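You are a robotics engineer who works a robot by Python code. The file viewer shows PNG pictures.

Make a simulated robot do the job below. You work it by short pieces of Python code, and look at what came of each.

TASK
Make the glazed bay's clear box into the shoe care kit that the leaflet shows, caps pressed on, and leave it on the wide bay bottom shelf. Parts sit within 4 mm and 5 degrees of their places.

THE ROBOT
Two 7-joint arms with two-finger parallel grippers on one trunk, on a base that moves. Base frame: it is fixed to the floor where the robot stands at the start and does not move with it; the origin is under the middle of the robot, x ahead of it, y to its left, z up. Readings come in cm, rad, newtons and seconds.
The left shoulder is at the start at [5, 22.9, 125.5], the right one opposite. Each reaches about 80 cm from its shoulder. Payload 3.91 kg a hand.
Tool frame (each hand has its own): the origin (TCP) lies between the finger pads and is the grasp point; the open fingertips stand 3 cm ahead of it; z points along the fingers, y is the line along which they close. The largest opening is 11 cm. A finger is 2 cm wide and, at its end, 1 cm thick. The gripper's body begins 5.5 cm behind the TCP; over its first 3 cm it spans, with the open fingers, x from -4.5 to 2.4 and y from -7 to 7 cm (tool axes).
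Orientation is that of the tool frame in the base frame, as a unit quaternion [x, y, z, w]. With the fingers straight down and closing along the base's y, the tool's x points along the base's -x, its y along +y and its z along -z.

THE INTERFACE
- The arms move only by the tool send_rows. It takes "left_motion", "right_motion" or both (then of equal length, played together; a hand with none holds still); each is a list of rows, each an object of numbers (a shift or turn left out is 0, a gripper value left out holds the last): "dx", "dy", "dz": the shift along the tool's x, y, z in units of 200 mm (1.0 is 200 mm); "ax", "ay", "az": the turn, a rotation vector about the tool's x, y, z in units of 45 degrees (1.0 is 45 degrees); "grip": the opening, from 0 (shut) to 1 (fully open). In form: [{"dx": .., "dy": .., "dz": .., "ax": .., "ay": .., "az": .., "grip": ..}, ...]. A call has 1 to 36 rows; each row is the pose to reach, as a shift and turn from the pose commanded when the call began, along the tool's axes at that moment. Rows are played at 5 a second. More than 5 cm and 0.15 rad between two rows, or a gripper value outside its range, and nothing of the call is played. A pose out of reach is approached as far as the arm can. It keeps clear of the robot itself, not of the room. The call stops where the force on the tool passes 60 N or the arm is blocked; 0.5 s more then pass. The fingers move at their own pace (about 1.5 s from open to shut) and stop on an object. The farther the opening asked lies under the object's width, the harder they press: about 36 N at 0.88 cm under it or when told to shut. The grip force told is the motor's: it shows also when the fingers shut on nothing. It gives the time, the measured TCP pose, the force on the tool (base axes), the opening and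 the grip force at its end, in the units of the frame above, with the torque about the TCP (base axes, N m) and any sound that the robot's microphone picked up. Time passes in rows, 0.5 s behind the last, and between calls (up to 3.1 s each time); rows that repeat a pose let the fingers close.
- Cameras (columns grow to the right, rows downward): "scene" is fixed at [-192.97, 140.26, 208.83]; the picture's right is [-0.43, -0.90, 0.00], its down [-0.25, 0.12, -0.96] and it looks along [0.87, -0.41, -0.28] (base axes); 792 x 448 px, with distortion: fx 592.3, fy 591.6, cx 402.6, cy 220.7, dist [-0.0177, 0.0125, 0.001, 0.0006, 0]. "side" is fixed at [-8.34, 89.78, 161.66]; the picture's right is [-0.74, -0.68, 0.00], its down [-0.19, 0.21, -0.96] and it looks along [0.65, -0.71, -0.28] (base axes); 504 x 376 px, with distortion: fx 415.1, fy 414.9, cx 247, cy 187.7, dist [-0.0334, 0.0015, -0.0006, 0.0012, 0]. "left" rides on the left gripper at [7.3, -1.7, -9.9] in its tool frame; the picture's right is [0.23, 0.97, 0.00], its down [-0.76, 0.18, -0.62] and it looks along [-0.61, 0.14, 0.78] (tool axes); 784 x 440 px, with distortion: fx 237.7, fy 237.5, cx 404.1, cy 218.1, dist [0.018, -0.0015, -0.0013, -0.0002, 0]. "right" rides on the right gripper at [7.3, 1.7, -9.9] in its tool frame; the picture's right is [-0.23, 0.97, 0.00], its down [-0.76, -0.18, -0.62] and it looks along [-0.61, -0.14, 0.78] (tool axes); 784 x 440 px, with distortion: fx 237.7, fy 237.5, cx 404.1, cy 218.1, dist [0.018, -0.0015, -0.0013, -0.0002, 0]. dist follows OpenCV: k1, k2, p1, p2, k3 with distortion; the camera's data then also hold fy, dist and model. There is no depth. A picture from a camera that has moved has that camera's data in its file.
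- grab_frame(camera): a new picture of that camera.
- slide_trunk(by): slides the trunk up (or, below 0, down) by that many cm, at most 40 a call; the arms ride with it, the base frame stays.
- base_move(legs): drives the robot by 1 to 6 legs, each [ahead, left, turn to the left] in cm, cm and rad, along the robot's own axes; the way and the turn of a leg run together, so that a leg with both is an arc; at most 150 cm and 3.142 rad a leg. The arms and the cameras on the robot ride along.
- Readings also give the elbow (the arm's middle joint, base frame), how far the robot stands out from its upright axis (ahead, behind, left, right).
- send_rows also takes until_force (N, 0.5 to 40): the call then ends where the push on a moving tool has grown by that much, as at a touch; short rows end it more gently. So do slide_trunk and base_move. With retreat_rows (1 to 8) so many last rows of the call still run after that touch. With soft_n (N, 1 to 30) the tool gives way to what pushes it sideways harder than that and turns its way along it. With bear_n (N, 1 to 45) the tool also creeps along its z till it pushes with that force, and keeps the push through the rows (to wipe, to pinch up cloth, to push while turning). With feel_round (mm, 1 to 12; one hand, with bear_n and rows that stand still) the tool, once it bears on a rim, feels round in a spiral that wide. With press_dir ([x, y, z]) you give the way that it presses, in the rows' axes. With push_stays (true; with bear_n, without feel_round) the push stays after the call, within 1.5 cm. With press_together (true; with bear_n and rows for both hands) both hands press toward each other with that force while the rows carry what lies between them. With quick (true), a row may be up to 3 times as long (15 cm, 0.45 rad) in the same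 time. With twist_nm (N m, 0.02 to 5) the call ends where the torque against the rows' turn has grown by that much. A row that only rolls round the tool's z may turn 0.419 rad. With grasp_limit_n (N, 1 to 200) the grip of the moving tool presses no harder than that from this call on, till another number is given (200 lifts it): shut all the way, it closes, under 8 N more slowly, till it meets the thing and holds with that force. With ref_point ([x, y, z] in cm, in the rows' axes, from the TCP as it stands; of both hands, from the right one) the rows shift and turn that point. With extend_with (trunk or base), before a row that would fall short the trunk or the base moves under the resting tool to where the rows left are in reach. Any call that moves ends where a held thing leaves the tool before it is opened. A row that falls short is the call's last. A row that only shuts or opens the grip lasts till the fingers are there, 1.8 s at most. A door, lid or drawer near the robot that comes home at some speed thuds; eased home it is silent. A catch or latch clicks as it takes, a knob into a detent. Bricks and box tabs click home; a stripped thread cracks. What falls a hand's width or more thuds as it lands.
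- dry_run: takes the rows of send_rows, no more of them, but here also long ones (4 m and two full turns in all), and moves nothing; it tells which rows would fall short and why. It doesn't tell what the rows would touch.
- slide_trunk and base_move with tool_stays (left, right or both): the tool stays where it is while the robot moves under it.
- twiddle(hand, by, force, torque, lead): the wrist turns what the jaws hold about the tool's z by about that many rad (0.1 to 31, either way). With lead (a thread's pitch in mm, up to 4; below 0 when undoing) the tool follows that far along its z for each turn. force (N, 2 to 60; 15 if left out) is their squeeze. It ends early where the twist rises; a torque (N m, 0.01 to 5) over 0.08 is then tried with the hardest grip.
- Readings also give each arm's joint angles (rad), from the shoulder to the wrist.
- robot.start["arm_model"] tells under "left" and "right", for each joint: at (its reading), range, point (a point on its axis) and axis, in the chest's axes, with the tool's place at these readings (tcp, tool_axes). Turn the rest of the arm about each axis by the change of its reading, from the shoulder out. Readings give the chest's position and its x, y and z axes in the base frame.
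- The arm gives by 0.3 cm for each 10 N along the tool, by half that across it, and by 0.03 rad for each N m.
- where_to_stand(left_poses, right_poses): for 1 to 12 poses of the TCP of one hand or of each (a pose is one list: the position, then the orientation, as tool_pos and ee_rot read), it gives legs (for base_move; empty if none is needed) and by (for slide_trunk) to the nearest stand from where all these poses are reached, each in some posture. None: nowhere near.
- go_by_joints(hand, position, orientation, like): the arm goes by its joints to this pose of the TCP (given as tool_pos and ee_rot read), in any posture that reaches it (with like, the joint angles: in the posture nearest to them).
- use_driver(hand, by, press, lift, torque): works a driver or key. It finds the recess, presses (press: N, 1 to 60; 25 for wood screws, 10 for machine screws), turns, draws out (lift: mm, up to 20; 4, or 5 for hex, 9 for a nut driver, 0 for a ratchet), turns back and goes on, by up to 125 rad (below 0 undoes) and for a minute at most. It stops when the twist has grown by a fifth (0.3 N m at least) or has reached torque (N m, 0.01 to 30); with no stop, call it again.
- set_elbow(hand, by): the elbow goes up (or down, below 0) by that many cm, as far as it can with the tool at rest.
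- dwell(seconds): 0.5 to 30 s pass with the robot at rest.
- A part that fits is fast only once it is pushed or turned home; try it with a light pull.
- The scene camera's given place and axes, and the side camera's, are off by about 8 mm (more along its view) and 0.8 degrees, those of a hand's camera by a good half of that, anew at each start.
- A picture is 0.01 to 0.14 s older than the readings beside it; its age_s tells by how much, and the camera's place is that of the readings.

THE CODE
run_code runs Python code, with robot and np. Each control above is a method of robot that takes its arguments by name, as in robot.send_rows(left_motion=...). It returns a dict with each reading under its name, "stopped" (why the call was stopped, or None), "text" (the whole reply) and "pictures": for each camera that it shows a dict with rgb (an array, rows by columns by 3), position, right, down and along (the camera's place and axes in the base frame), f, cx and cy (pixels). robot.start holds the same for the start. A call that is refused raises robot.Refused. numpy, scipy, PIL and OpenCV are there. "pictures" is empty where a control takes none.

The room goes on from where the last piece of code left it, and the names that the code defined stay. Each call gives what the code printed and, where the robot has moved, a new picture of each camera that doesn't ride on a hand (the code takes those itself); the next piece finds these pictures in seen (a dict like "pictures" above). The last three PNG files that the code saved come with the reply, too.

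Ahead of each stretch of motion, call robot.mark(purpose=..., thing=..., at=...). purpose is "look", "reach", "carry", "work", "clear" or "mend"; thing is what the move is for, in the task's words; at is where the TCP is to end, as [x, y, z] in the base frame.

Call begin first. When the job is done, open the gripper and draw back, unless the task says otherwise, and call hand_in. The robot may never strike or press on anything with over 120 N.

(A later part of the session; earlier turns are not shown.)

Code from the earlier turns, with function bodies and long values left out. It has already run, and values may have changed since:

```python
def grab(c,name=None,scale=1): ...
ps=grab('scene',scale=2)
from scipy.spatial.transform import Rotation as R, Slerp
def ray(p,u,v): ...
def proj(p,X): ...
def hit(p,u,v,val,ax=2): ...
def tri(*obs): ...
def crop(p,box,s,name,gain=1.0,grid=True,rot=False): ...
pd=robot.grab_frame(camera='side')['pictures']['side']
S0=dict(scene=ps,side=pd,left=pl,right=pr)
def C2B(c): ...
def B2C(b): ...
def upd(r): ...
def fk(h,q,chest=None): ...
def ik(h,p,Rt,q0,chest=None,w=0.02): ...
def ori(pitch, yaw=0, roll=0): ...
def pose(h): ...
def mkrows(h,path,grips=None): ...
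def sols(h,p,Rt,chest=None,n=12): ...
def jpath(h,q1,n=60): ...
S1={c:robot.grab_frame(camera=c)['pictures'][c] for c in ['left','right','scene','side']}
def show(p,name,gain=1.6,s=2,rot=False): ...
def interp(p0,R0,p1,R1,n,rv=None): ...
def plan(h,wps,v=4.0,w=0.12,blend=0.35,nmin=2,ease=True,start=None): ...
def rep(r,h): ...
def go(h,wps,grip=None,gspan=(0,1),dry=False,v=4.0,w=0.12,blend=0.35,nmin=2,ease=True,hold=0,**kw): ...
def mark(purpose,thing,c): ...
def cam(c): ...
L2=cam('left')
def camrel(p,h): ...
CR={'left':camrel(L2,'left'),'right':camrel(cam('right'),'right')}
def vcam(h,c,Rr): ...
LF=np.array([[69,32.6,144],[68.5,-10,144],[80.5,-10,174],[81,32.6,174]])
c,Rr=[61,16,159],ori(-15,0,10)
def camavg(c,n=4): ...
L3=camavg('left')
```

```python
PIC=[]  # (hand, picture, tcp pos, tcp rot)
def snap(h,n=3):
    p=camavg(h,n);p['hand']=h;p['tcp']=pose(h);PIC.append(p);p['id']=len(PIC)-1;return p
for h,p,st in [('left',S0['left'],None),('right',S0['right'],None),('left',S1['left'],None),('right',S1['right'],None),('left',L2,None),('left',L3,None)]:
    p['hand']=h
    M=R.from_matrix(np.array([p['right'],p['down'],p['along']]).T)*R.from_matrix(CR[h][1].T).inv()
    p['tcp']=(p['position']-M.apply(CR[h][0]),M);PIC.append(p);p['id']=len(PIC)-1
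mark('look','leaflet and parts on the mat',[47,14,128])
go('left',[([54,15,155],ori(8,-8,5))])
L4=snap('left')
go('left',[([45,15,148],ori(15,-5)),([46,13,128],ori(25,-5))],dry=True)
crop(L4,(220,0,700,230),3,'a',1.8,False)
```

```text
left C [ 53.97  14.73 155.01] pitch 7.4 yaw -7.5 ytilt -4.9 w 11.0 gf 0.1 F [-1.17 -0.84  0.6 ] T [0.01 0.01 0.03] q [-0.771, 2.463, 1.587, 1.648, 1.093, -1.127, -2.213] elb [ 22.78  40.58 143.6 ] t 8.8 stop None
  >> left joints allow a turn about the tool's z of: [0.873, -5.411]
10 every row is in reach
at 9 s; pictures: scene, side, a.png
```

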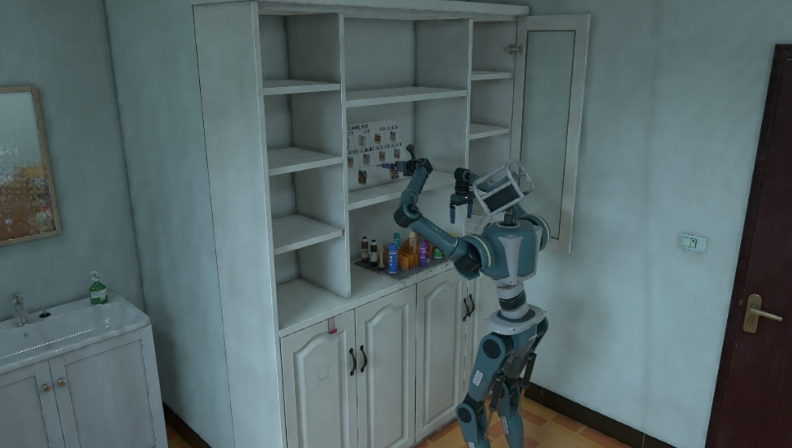

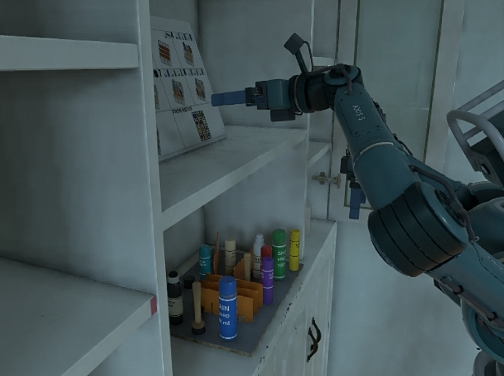

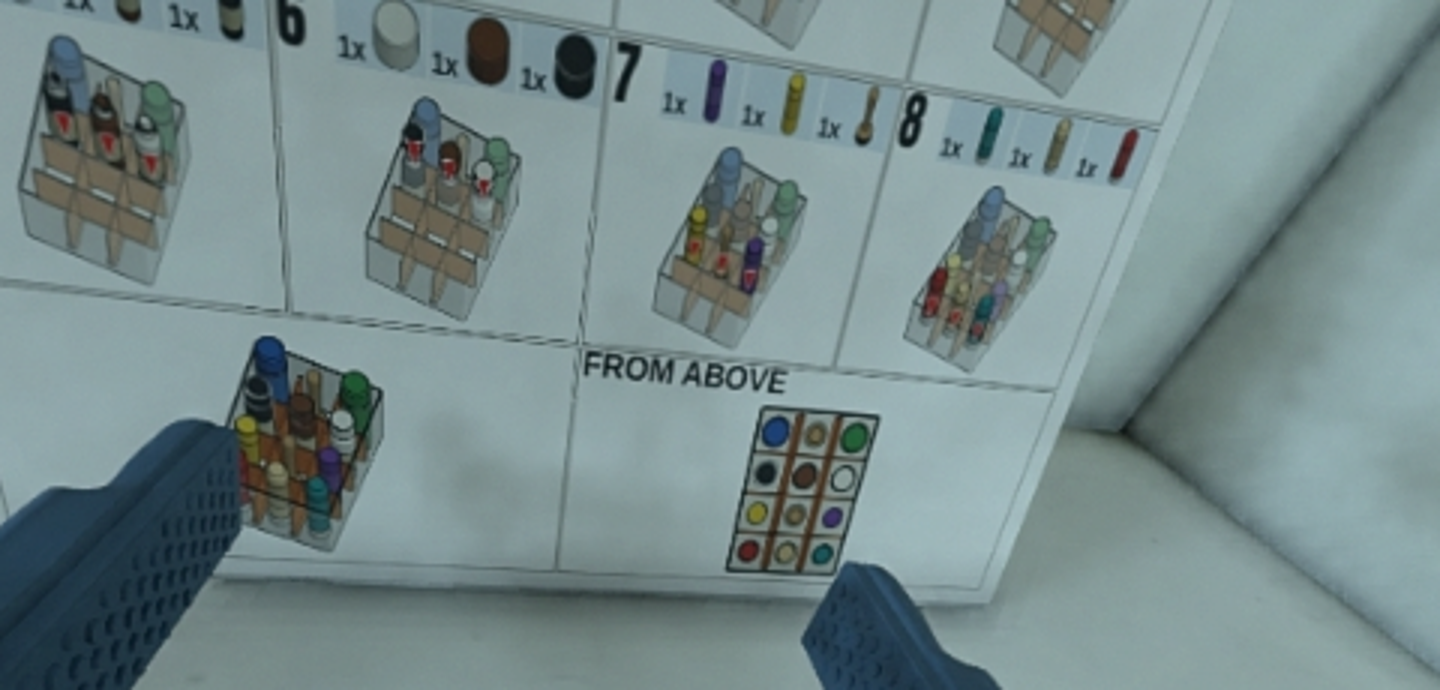

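```python
def jrows(h,c,Rr,like,maxd=4.2,maxa=0.135):
    q,e=ik(h,C2B(c),Rr,np.array(like));P=jpath(h,q,200)
    cost=np.r_[0,np.cumsum([max(np.linalg.norm(P[i+1][0]-P[i][0])/maxd,(P[i][1].inv()*P[i+1][1]).magnitude()/maxa) for i in range(200)])]
    n=int(np.ceil(cost[-1]+1.5));wt=np.ones(n);wt[0]=.5;wt[-1]=.3;wt[-2]=.7
    idx=[int(round(np.interp(t,cost,np.arange(201)))) for t in np.cumsum(wt)/wt.sum()*cost[-1]]
    return [(P[i][0],P[i][1]) for i in idx],q,e
def fixrows(rows):
    prev=np.zeros(3)
    for r_ in rows:
        a=np.array([r_['ax'],r_['ay'],r_['az']])*np.pi/4;n=np.linalg.norm(a)
        if n>1e-6:
            b=a-a/n*2*np.pi
            if np.linalg.norm(b-prev)<np.linalg.norm(a-prev): a=b
        prev=a;r_['ax'],r_['ay'],r_['az']=[float(x) for x in a/(np.pi/4)]
    return rows
pR,q,e=jrows('right',[45,-20,128],ori(28,3),[1.9,1.0,-1.6,2.3,-2.2,1.2,1.3]);print(q,e,len(pR))
for a,b in pR[::3]: print(B2C(a),B2C(b.as_matrix()[:,2]))
n=len(pR)
pLp,_,_=plan('left',[(C2B([45,15,148]),ori(15,-5)),(C2B([46,15,128]),ori(27,-5))],v=2.2)
print(len(pLp));pLp=pLp+[pLp[-1]]*(n-len(pLp))
rl,rr=mkrows('left',pLp),fixrows(mkrows('right',pR))
print(robot.dry_run(left_motion=rl,right_motion=rr)['text'])
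```

```text
[ 2.01  1.08 -1.55  2.4  -2.17  1.38  1.33] 5.731196375842133e-06 26
[ 34.91  -7.73 131.05] [ 0.02  0.   -1.  ]
[ 36.92  -8.98 129.98] [ 0.14  0.02 -0.99]
[ 38.92 -10.46 129.09] [ 0.27  0.02 -0.96]
[ 40.8  -12.1  128.41] [ 0.39  0.02 -0.92]
[ 42.47 -13.86 127.95] [ 0.51  0.02 -0.86]
[ 43.81 -15.64 127.7 ] [ 0.62  0.02 -0.78]
[ 44.74 -17.33 127.64] [ 0.72  0.02 -0.69]
[ 45.16 -18.83 127.76] [ 0.81  0.03 -0.58]
[ 45.05 -19.89 127.97] [ 0.88  0.04 -0.48]
16
every row is in reach
at 9 s; pictures: scene, side
```

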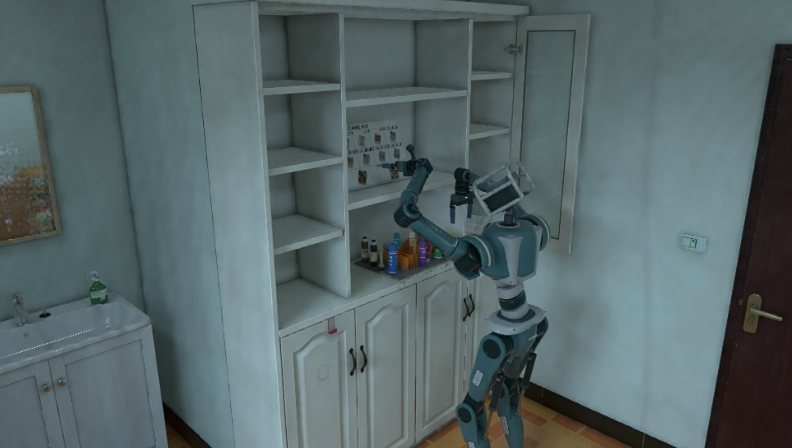

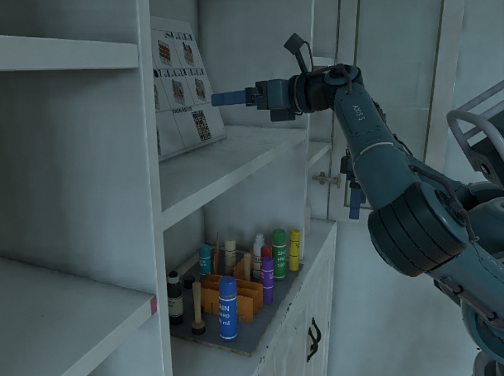

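```python
mark('look','parts on the mat',[45,-20,128])
r=upd(robot.send_rows(left_motion=rl,right_motion=rr));rep(r,'left');rep(r,'right')
L5=snap('left');R5=snap('right')
show(L5,'a');show(R5,'b')
```

```text
left C [ 46.02  15.05 127.87] pitch 27.1 yaw -5.1 ytilt -0.2 w 11.0 gf 0.0 F [1.01 0.69 0.2 ] T [-0.01 -0.04 -0.02] q [-0.836, 2.265, 1.232, 2.353, 0.953, -1.25, -1.588] elb [ 21.41  45.86 139.46] t 14.3 stop None
  >> left joints allow a turn about the tool's z of: [1.745, -4.712] | right joints allow a turn about the tool's z of: [1.745, -4.712]
right C [ 44.98 -19.91 127.94] pitch 28.0 yaw 3.0 ytilt 0.2 w 10.98 gf 0.0 F [ 0.04 -0.76 -0.3 ] T [ 0.01 -0.01  0.  ] q [2.046, 1.084, -1.602, 2.402, -2.176, 1.365, 1.344] elb [ 19.41 -49.41 133.08] t 14.3 stop None
  >> left joints allow a turn about the tool's z of: [1.745, -4.712] | right joints allow a turn about the tool's z of: [1.745, -4.712]
at 14 s; pictures: scene, side, a.png, b.png
```

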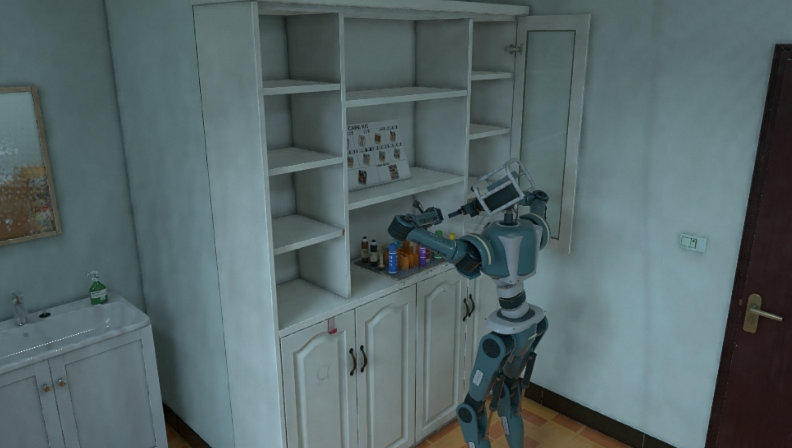

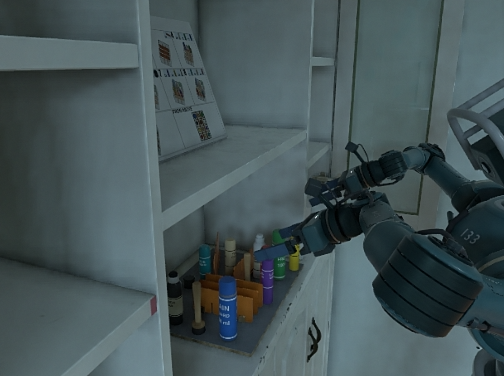

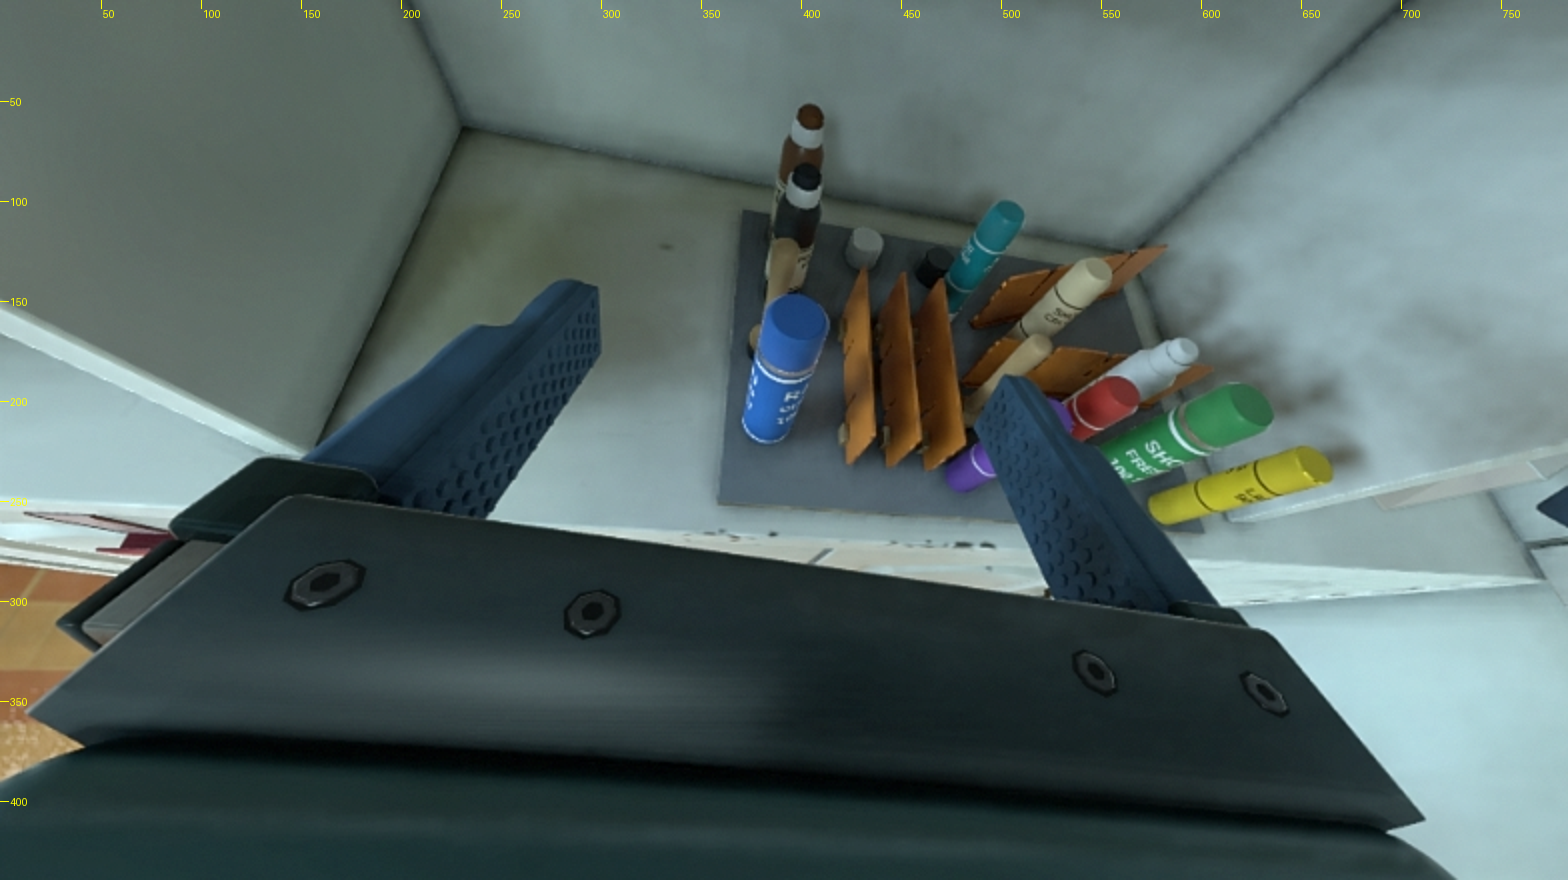

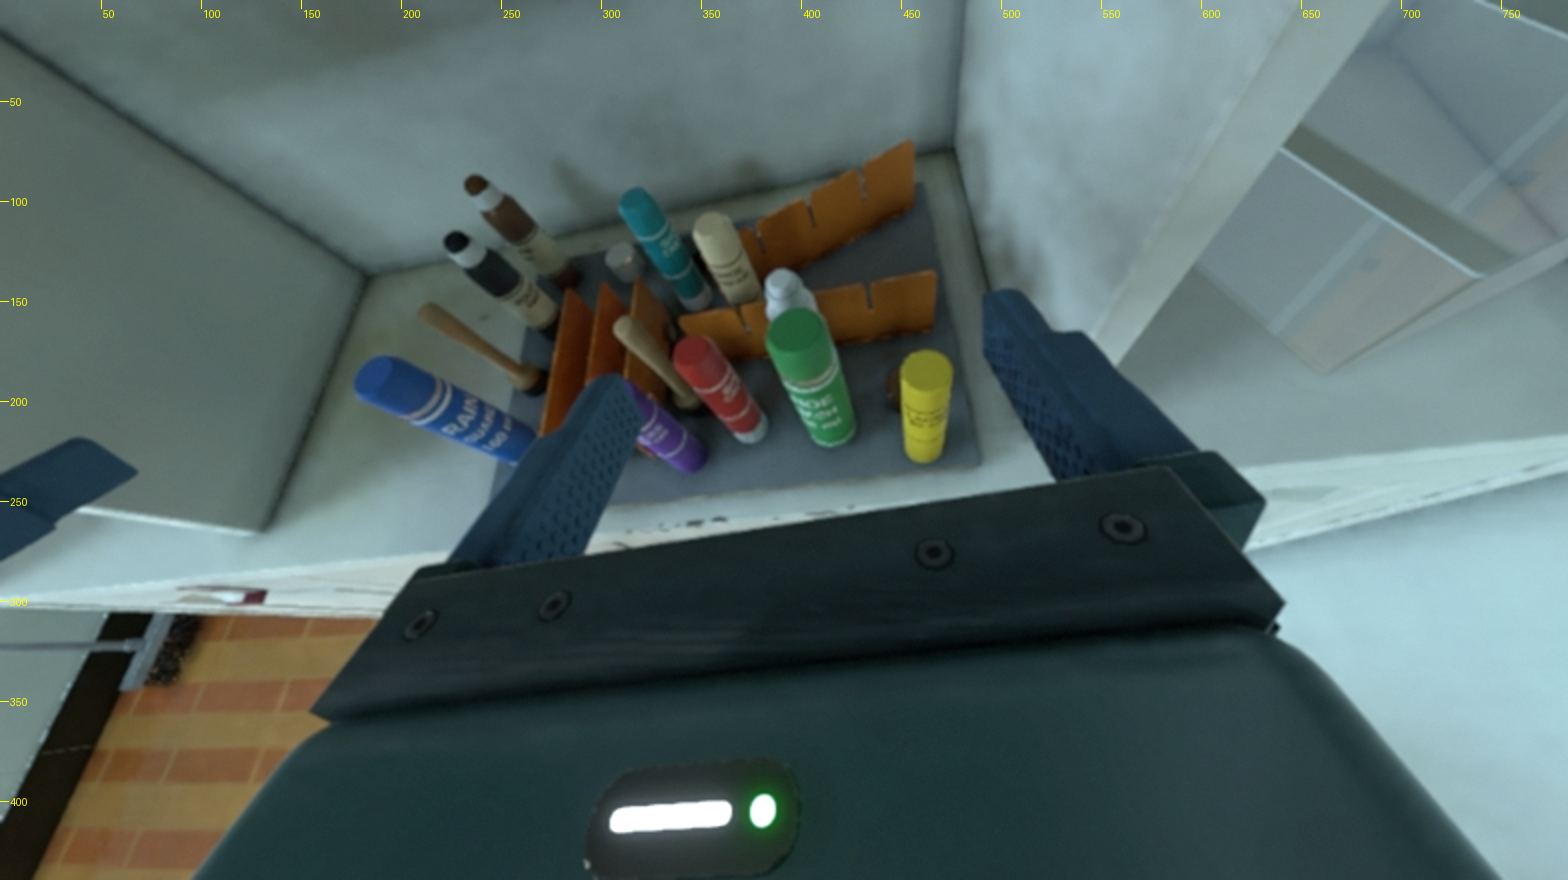

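```python
crop(L5,(350,40,520,270),6,'a',2.0)
crop(L5,(470,90,680,280),6,'b',2.0)
crop(R5,(290,60,500,250),6,'c',2.2)
```

```text
at 14 s; pictures: a.png, b.png, c.png
```

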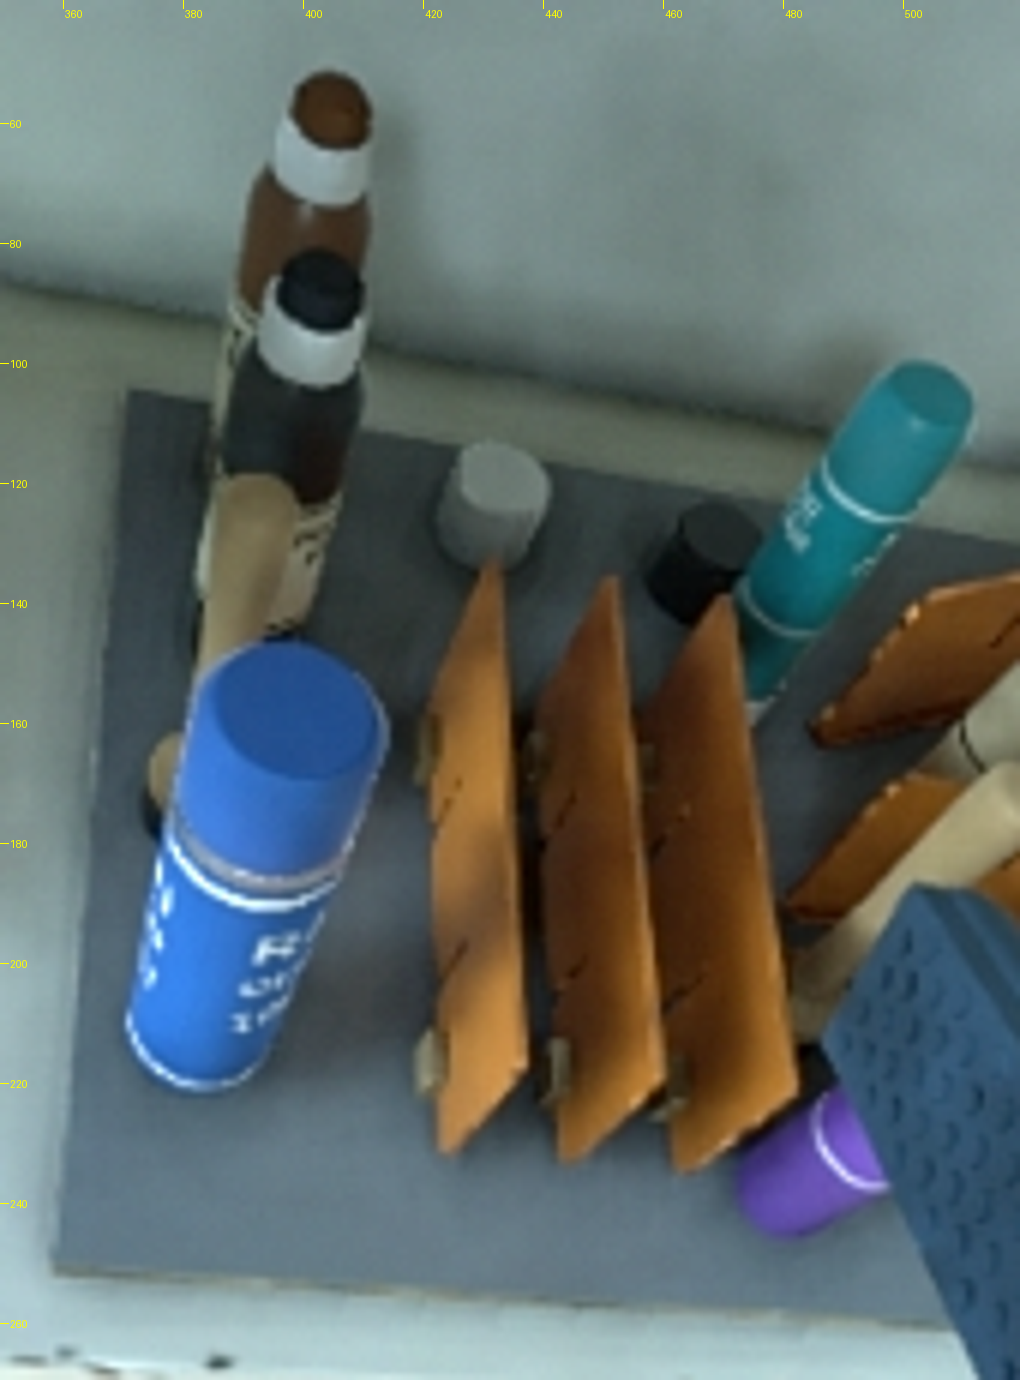

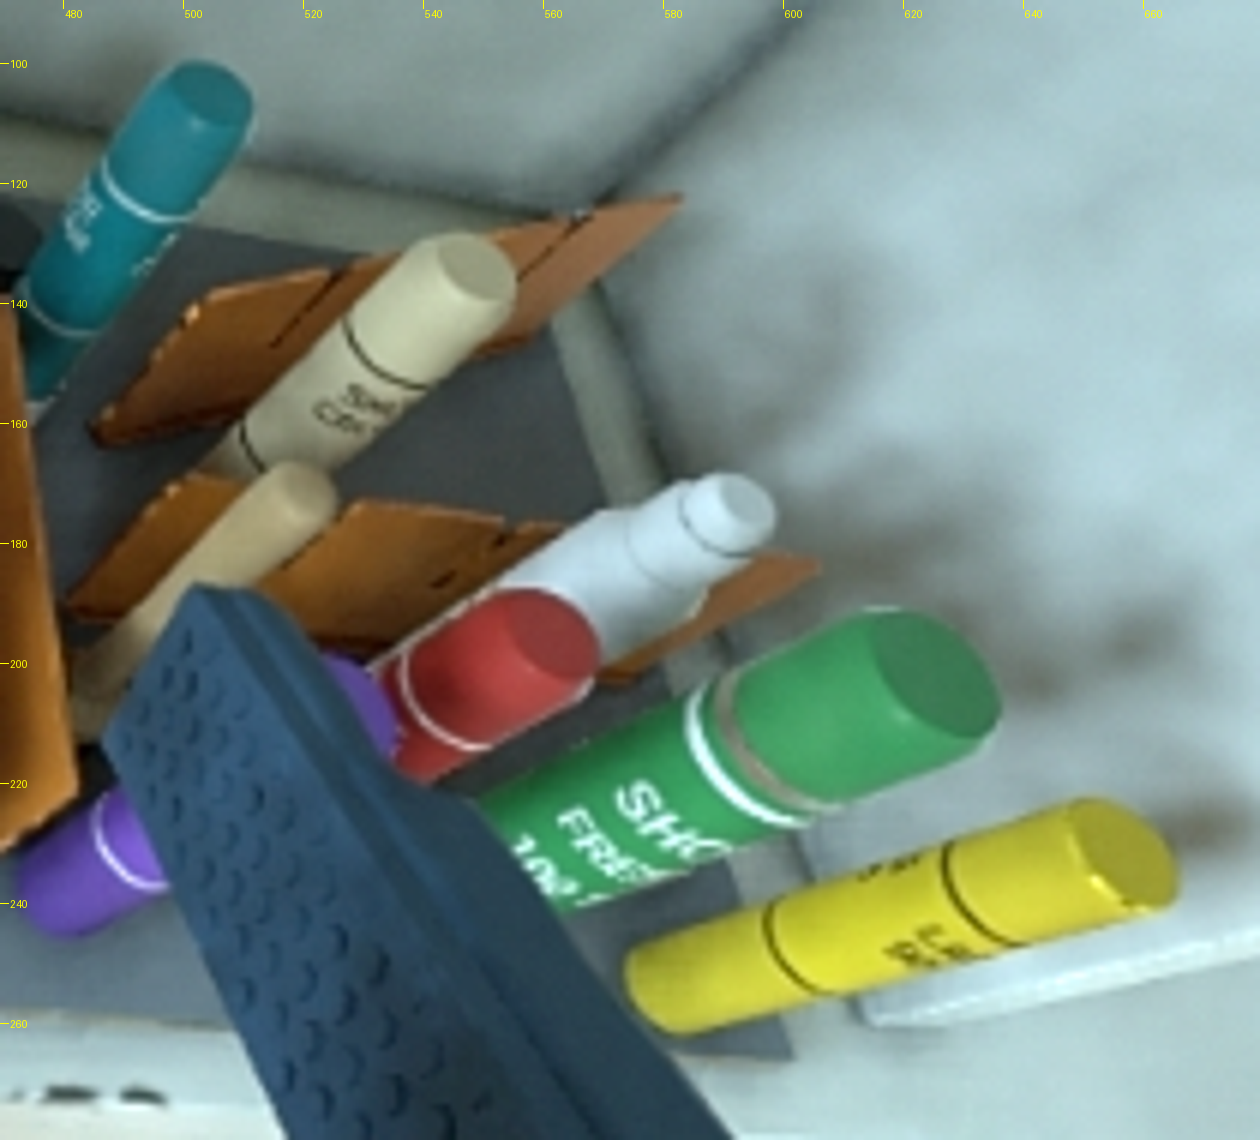

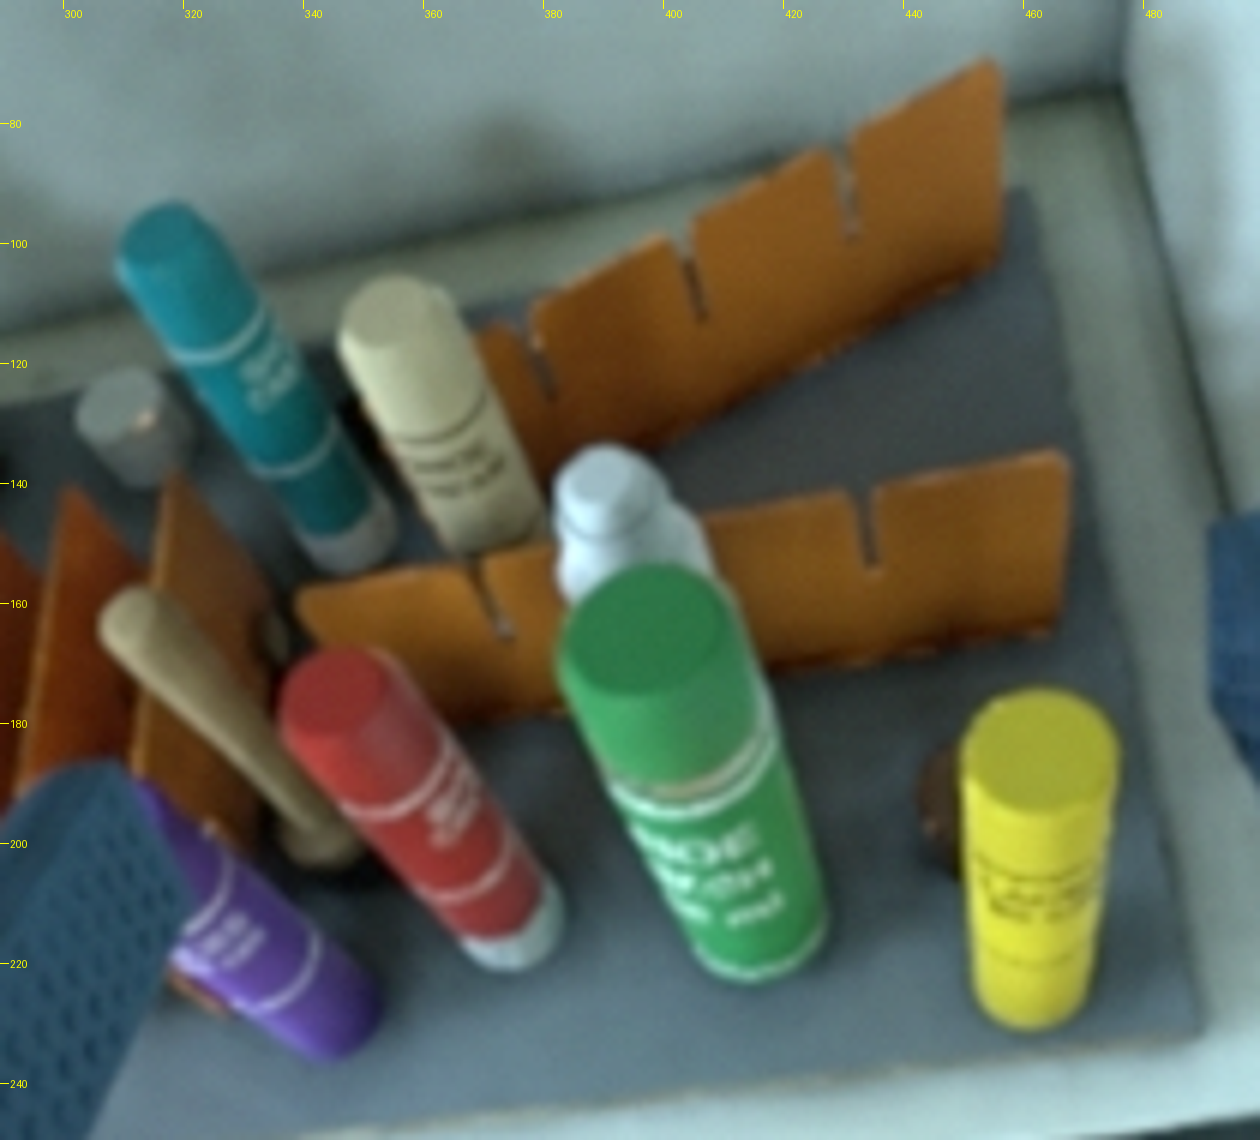

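```python
crop(R5,(165,75,365,250),6,'a',2.4)
crop(R5,(540,0,784,230),5,'b',1.6)
crop(S0['left'],(235,140,460,295),6,'c',2.4)
```

```text
at 14 s; pictures: a.png, b.png, c.png
```

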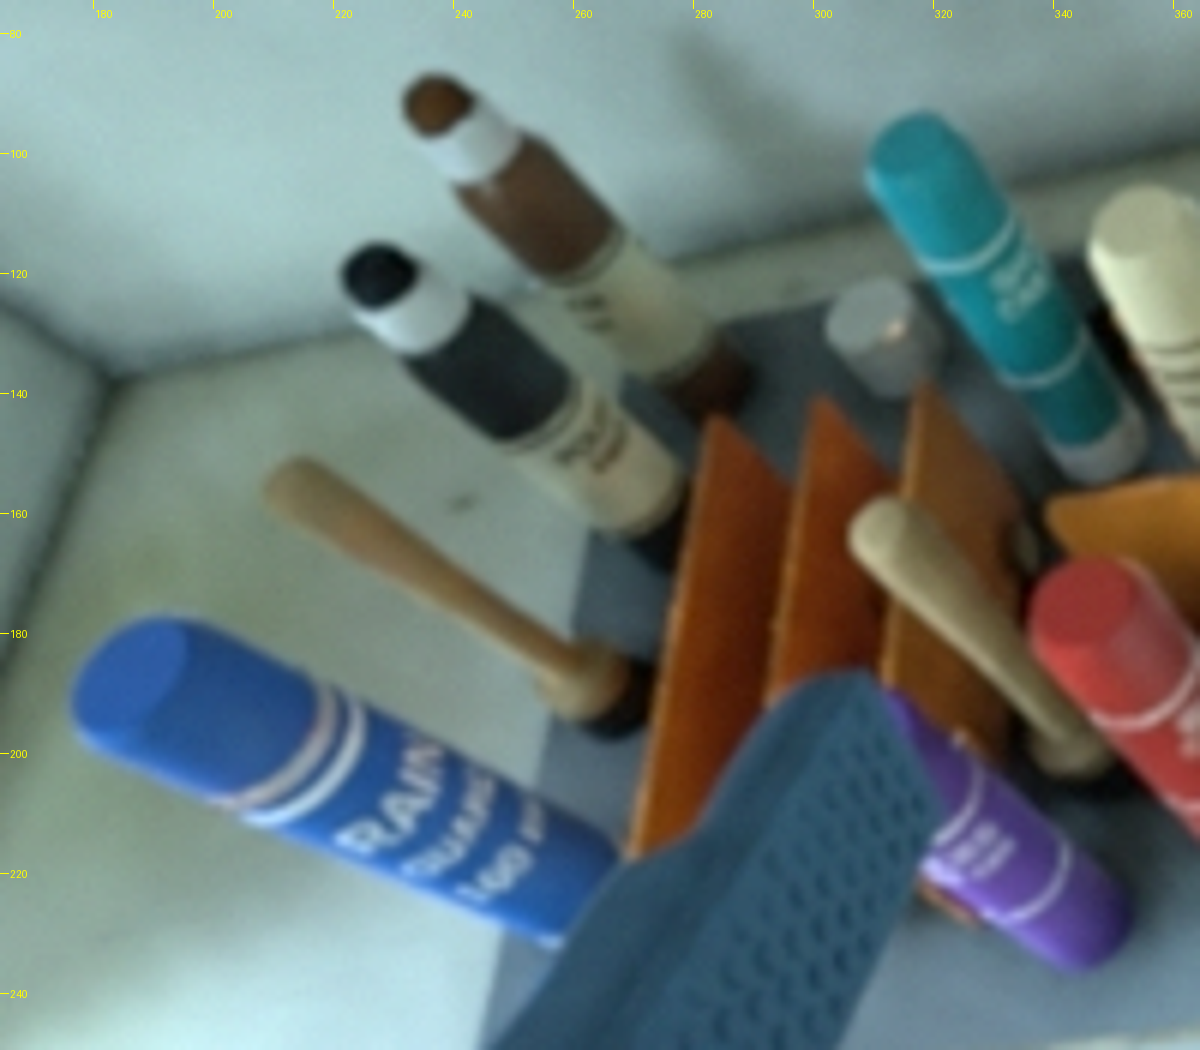

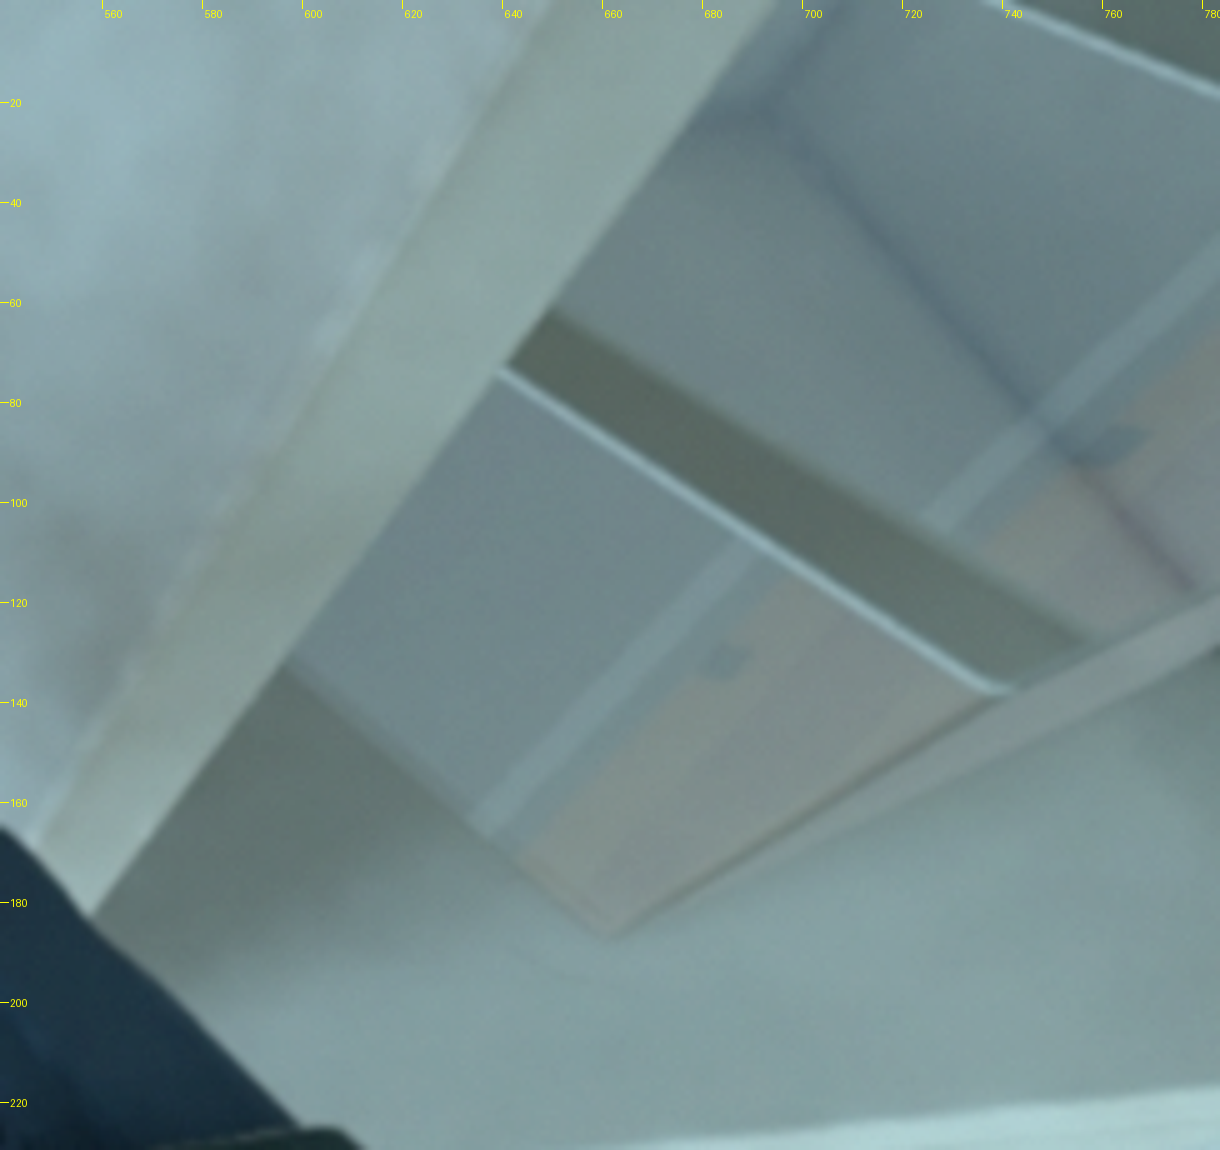

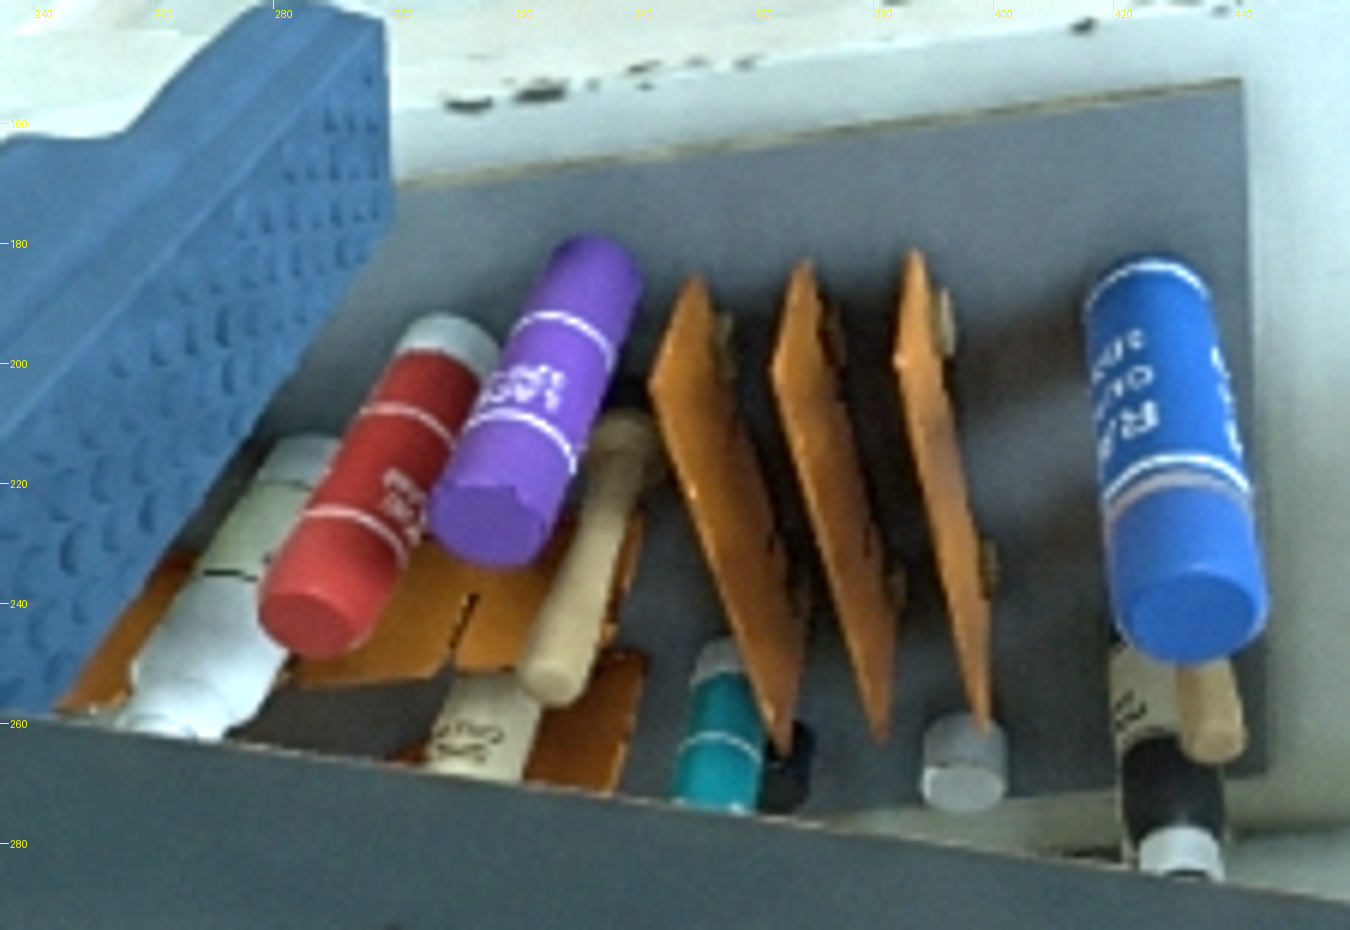

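```python
crop(PIC[1],(560,60,784,285),6,'a',2.2)
crop(PIC[3],(310,145,570,275),5,'b',2.0)
crop(PIC[2],(0,105,355,280),4,'c',1.8)
```

```text
at 14 s; pictures: a.png, b.png, c.png
```

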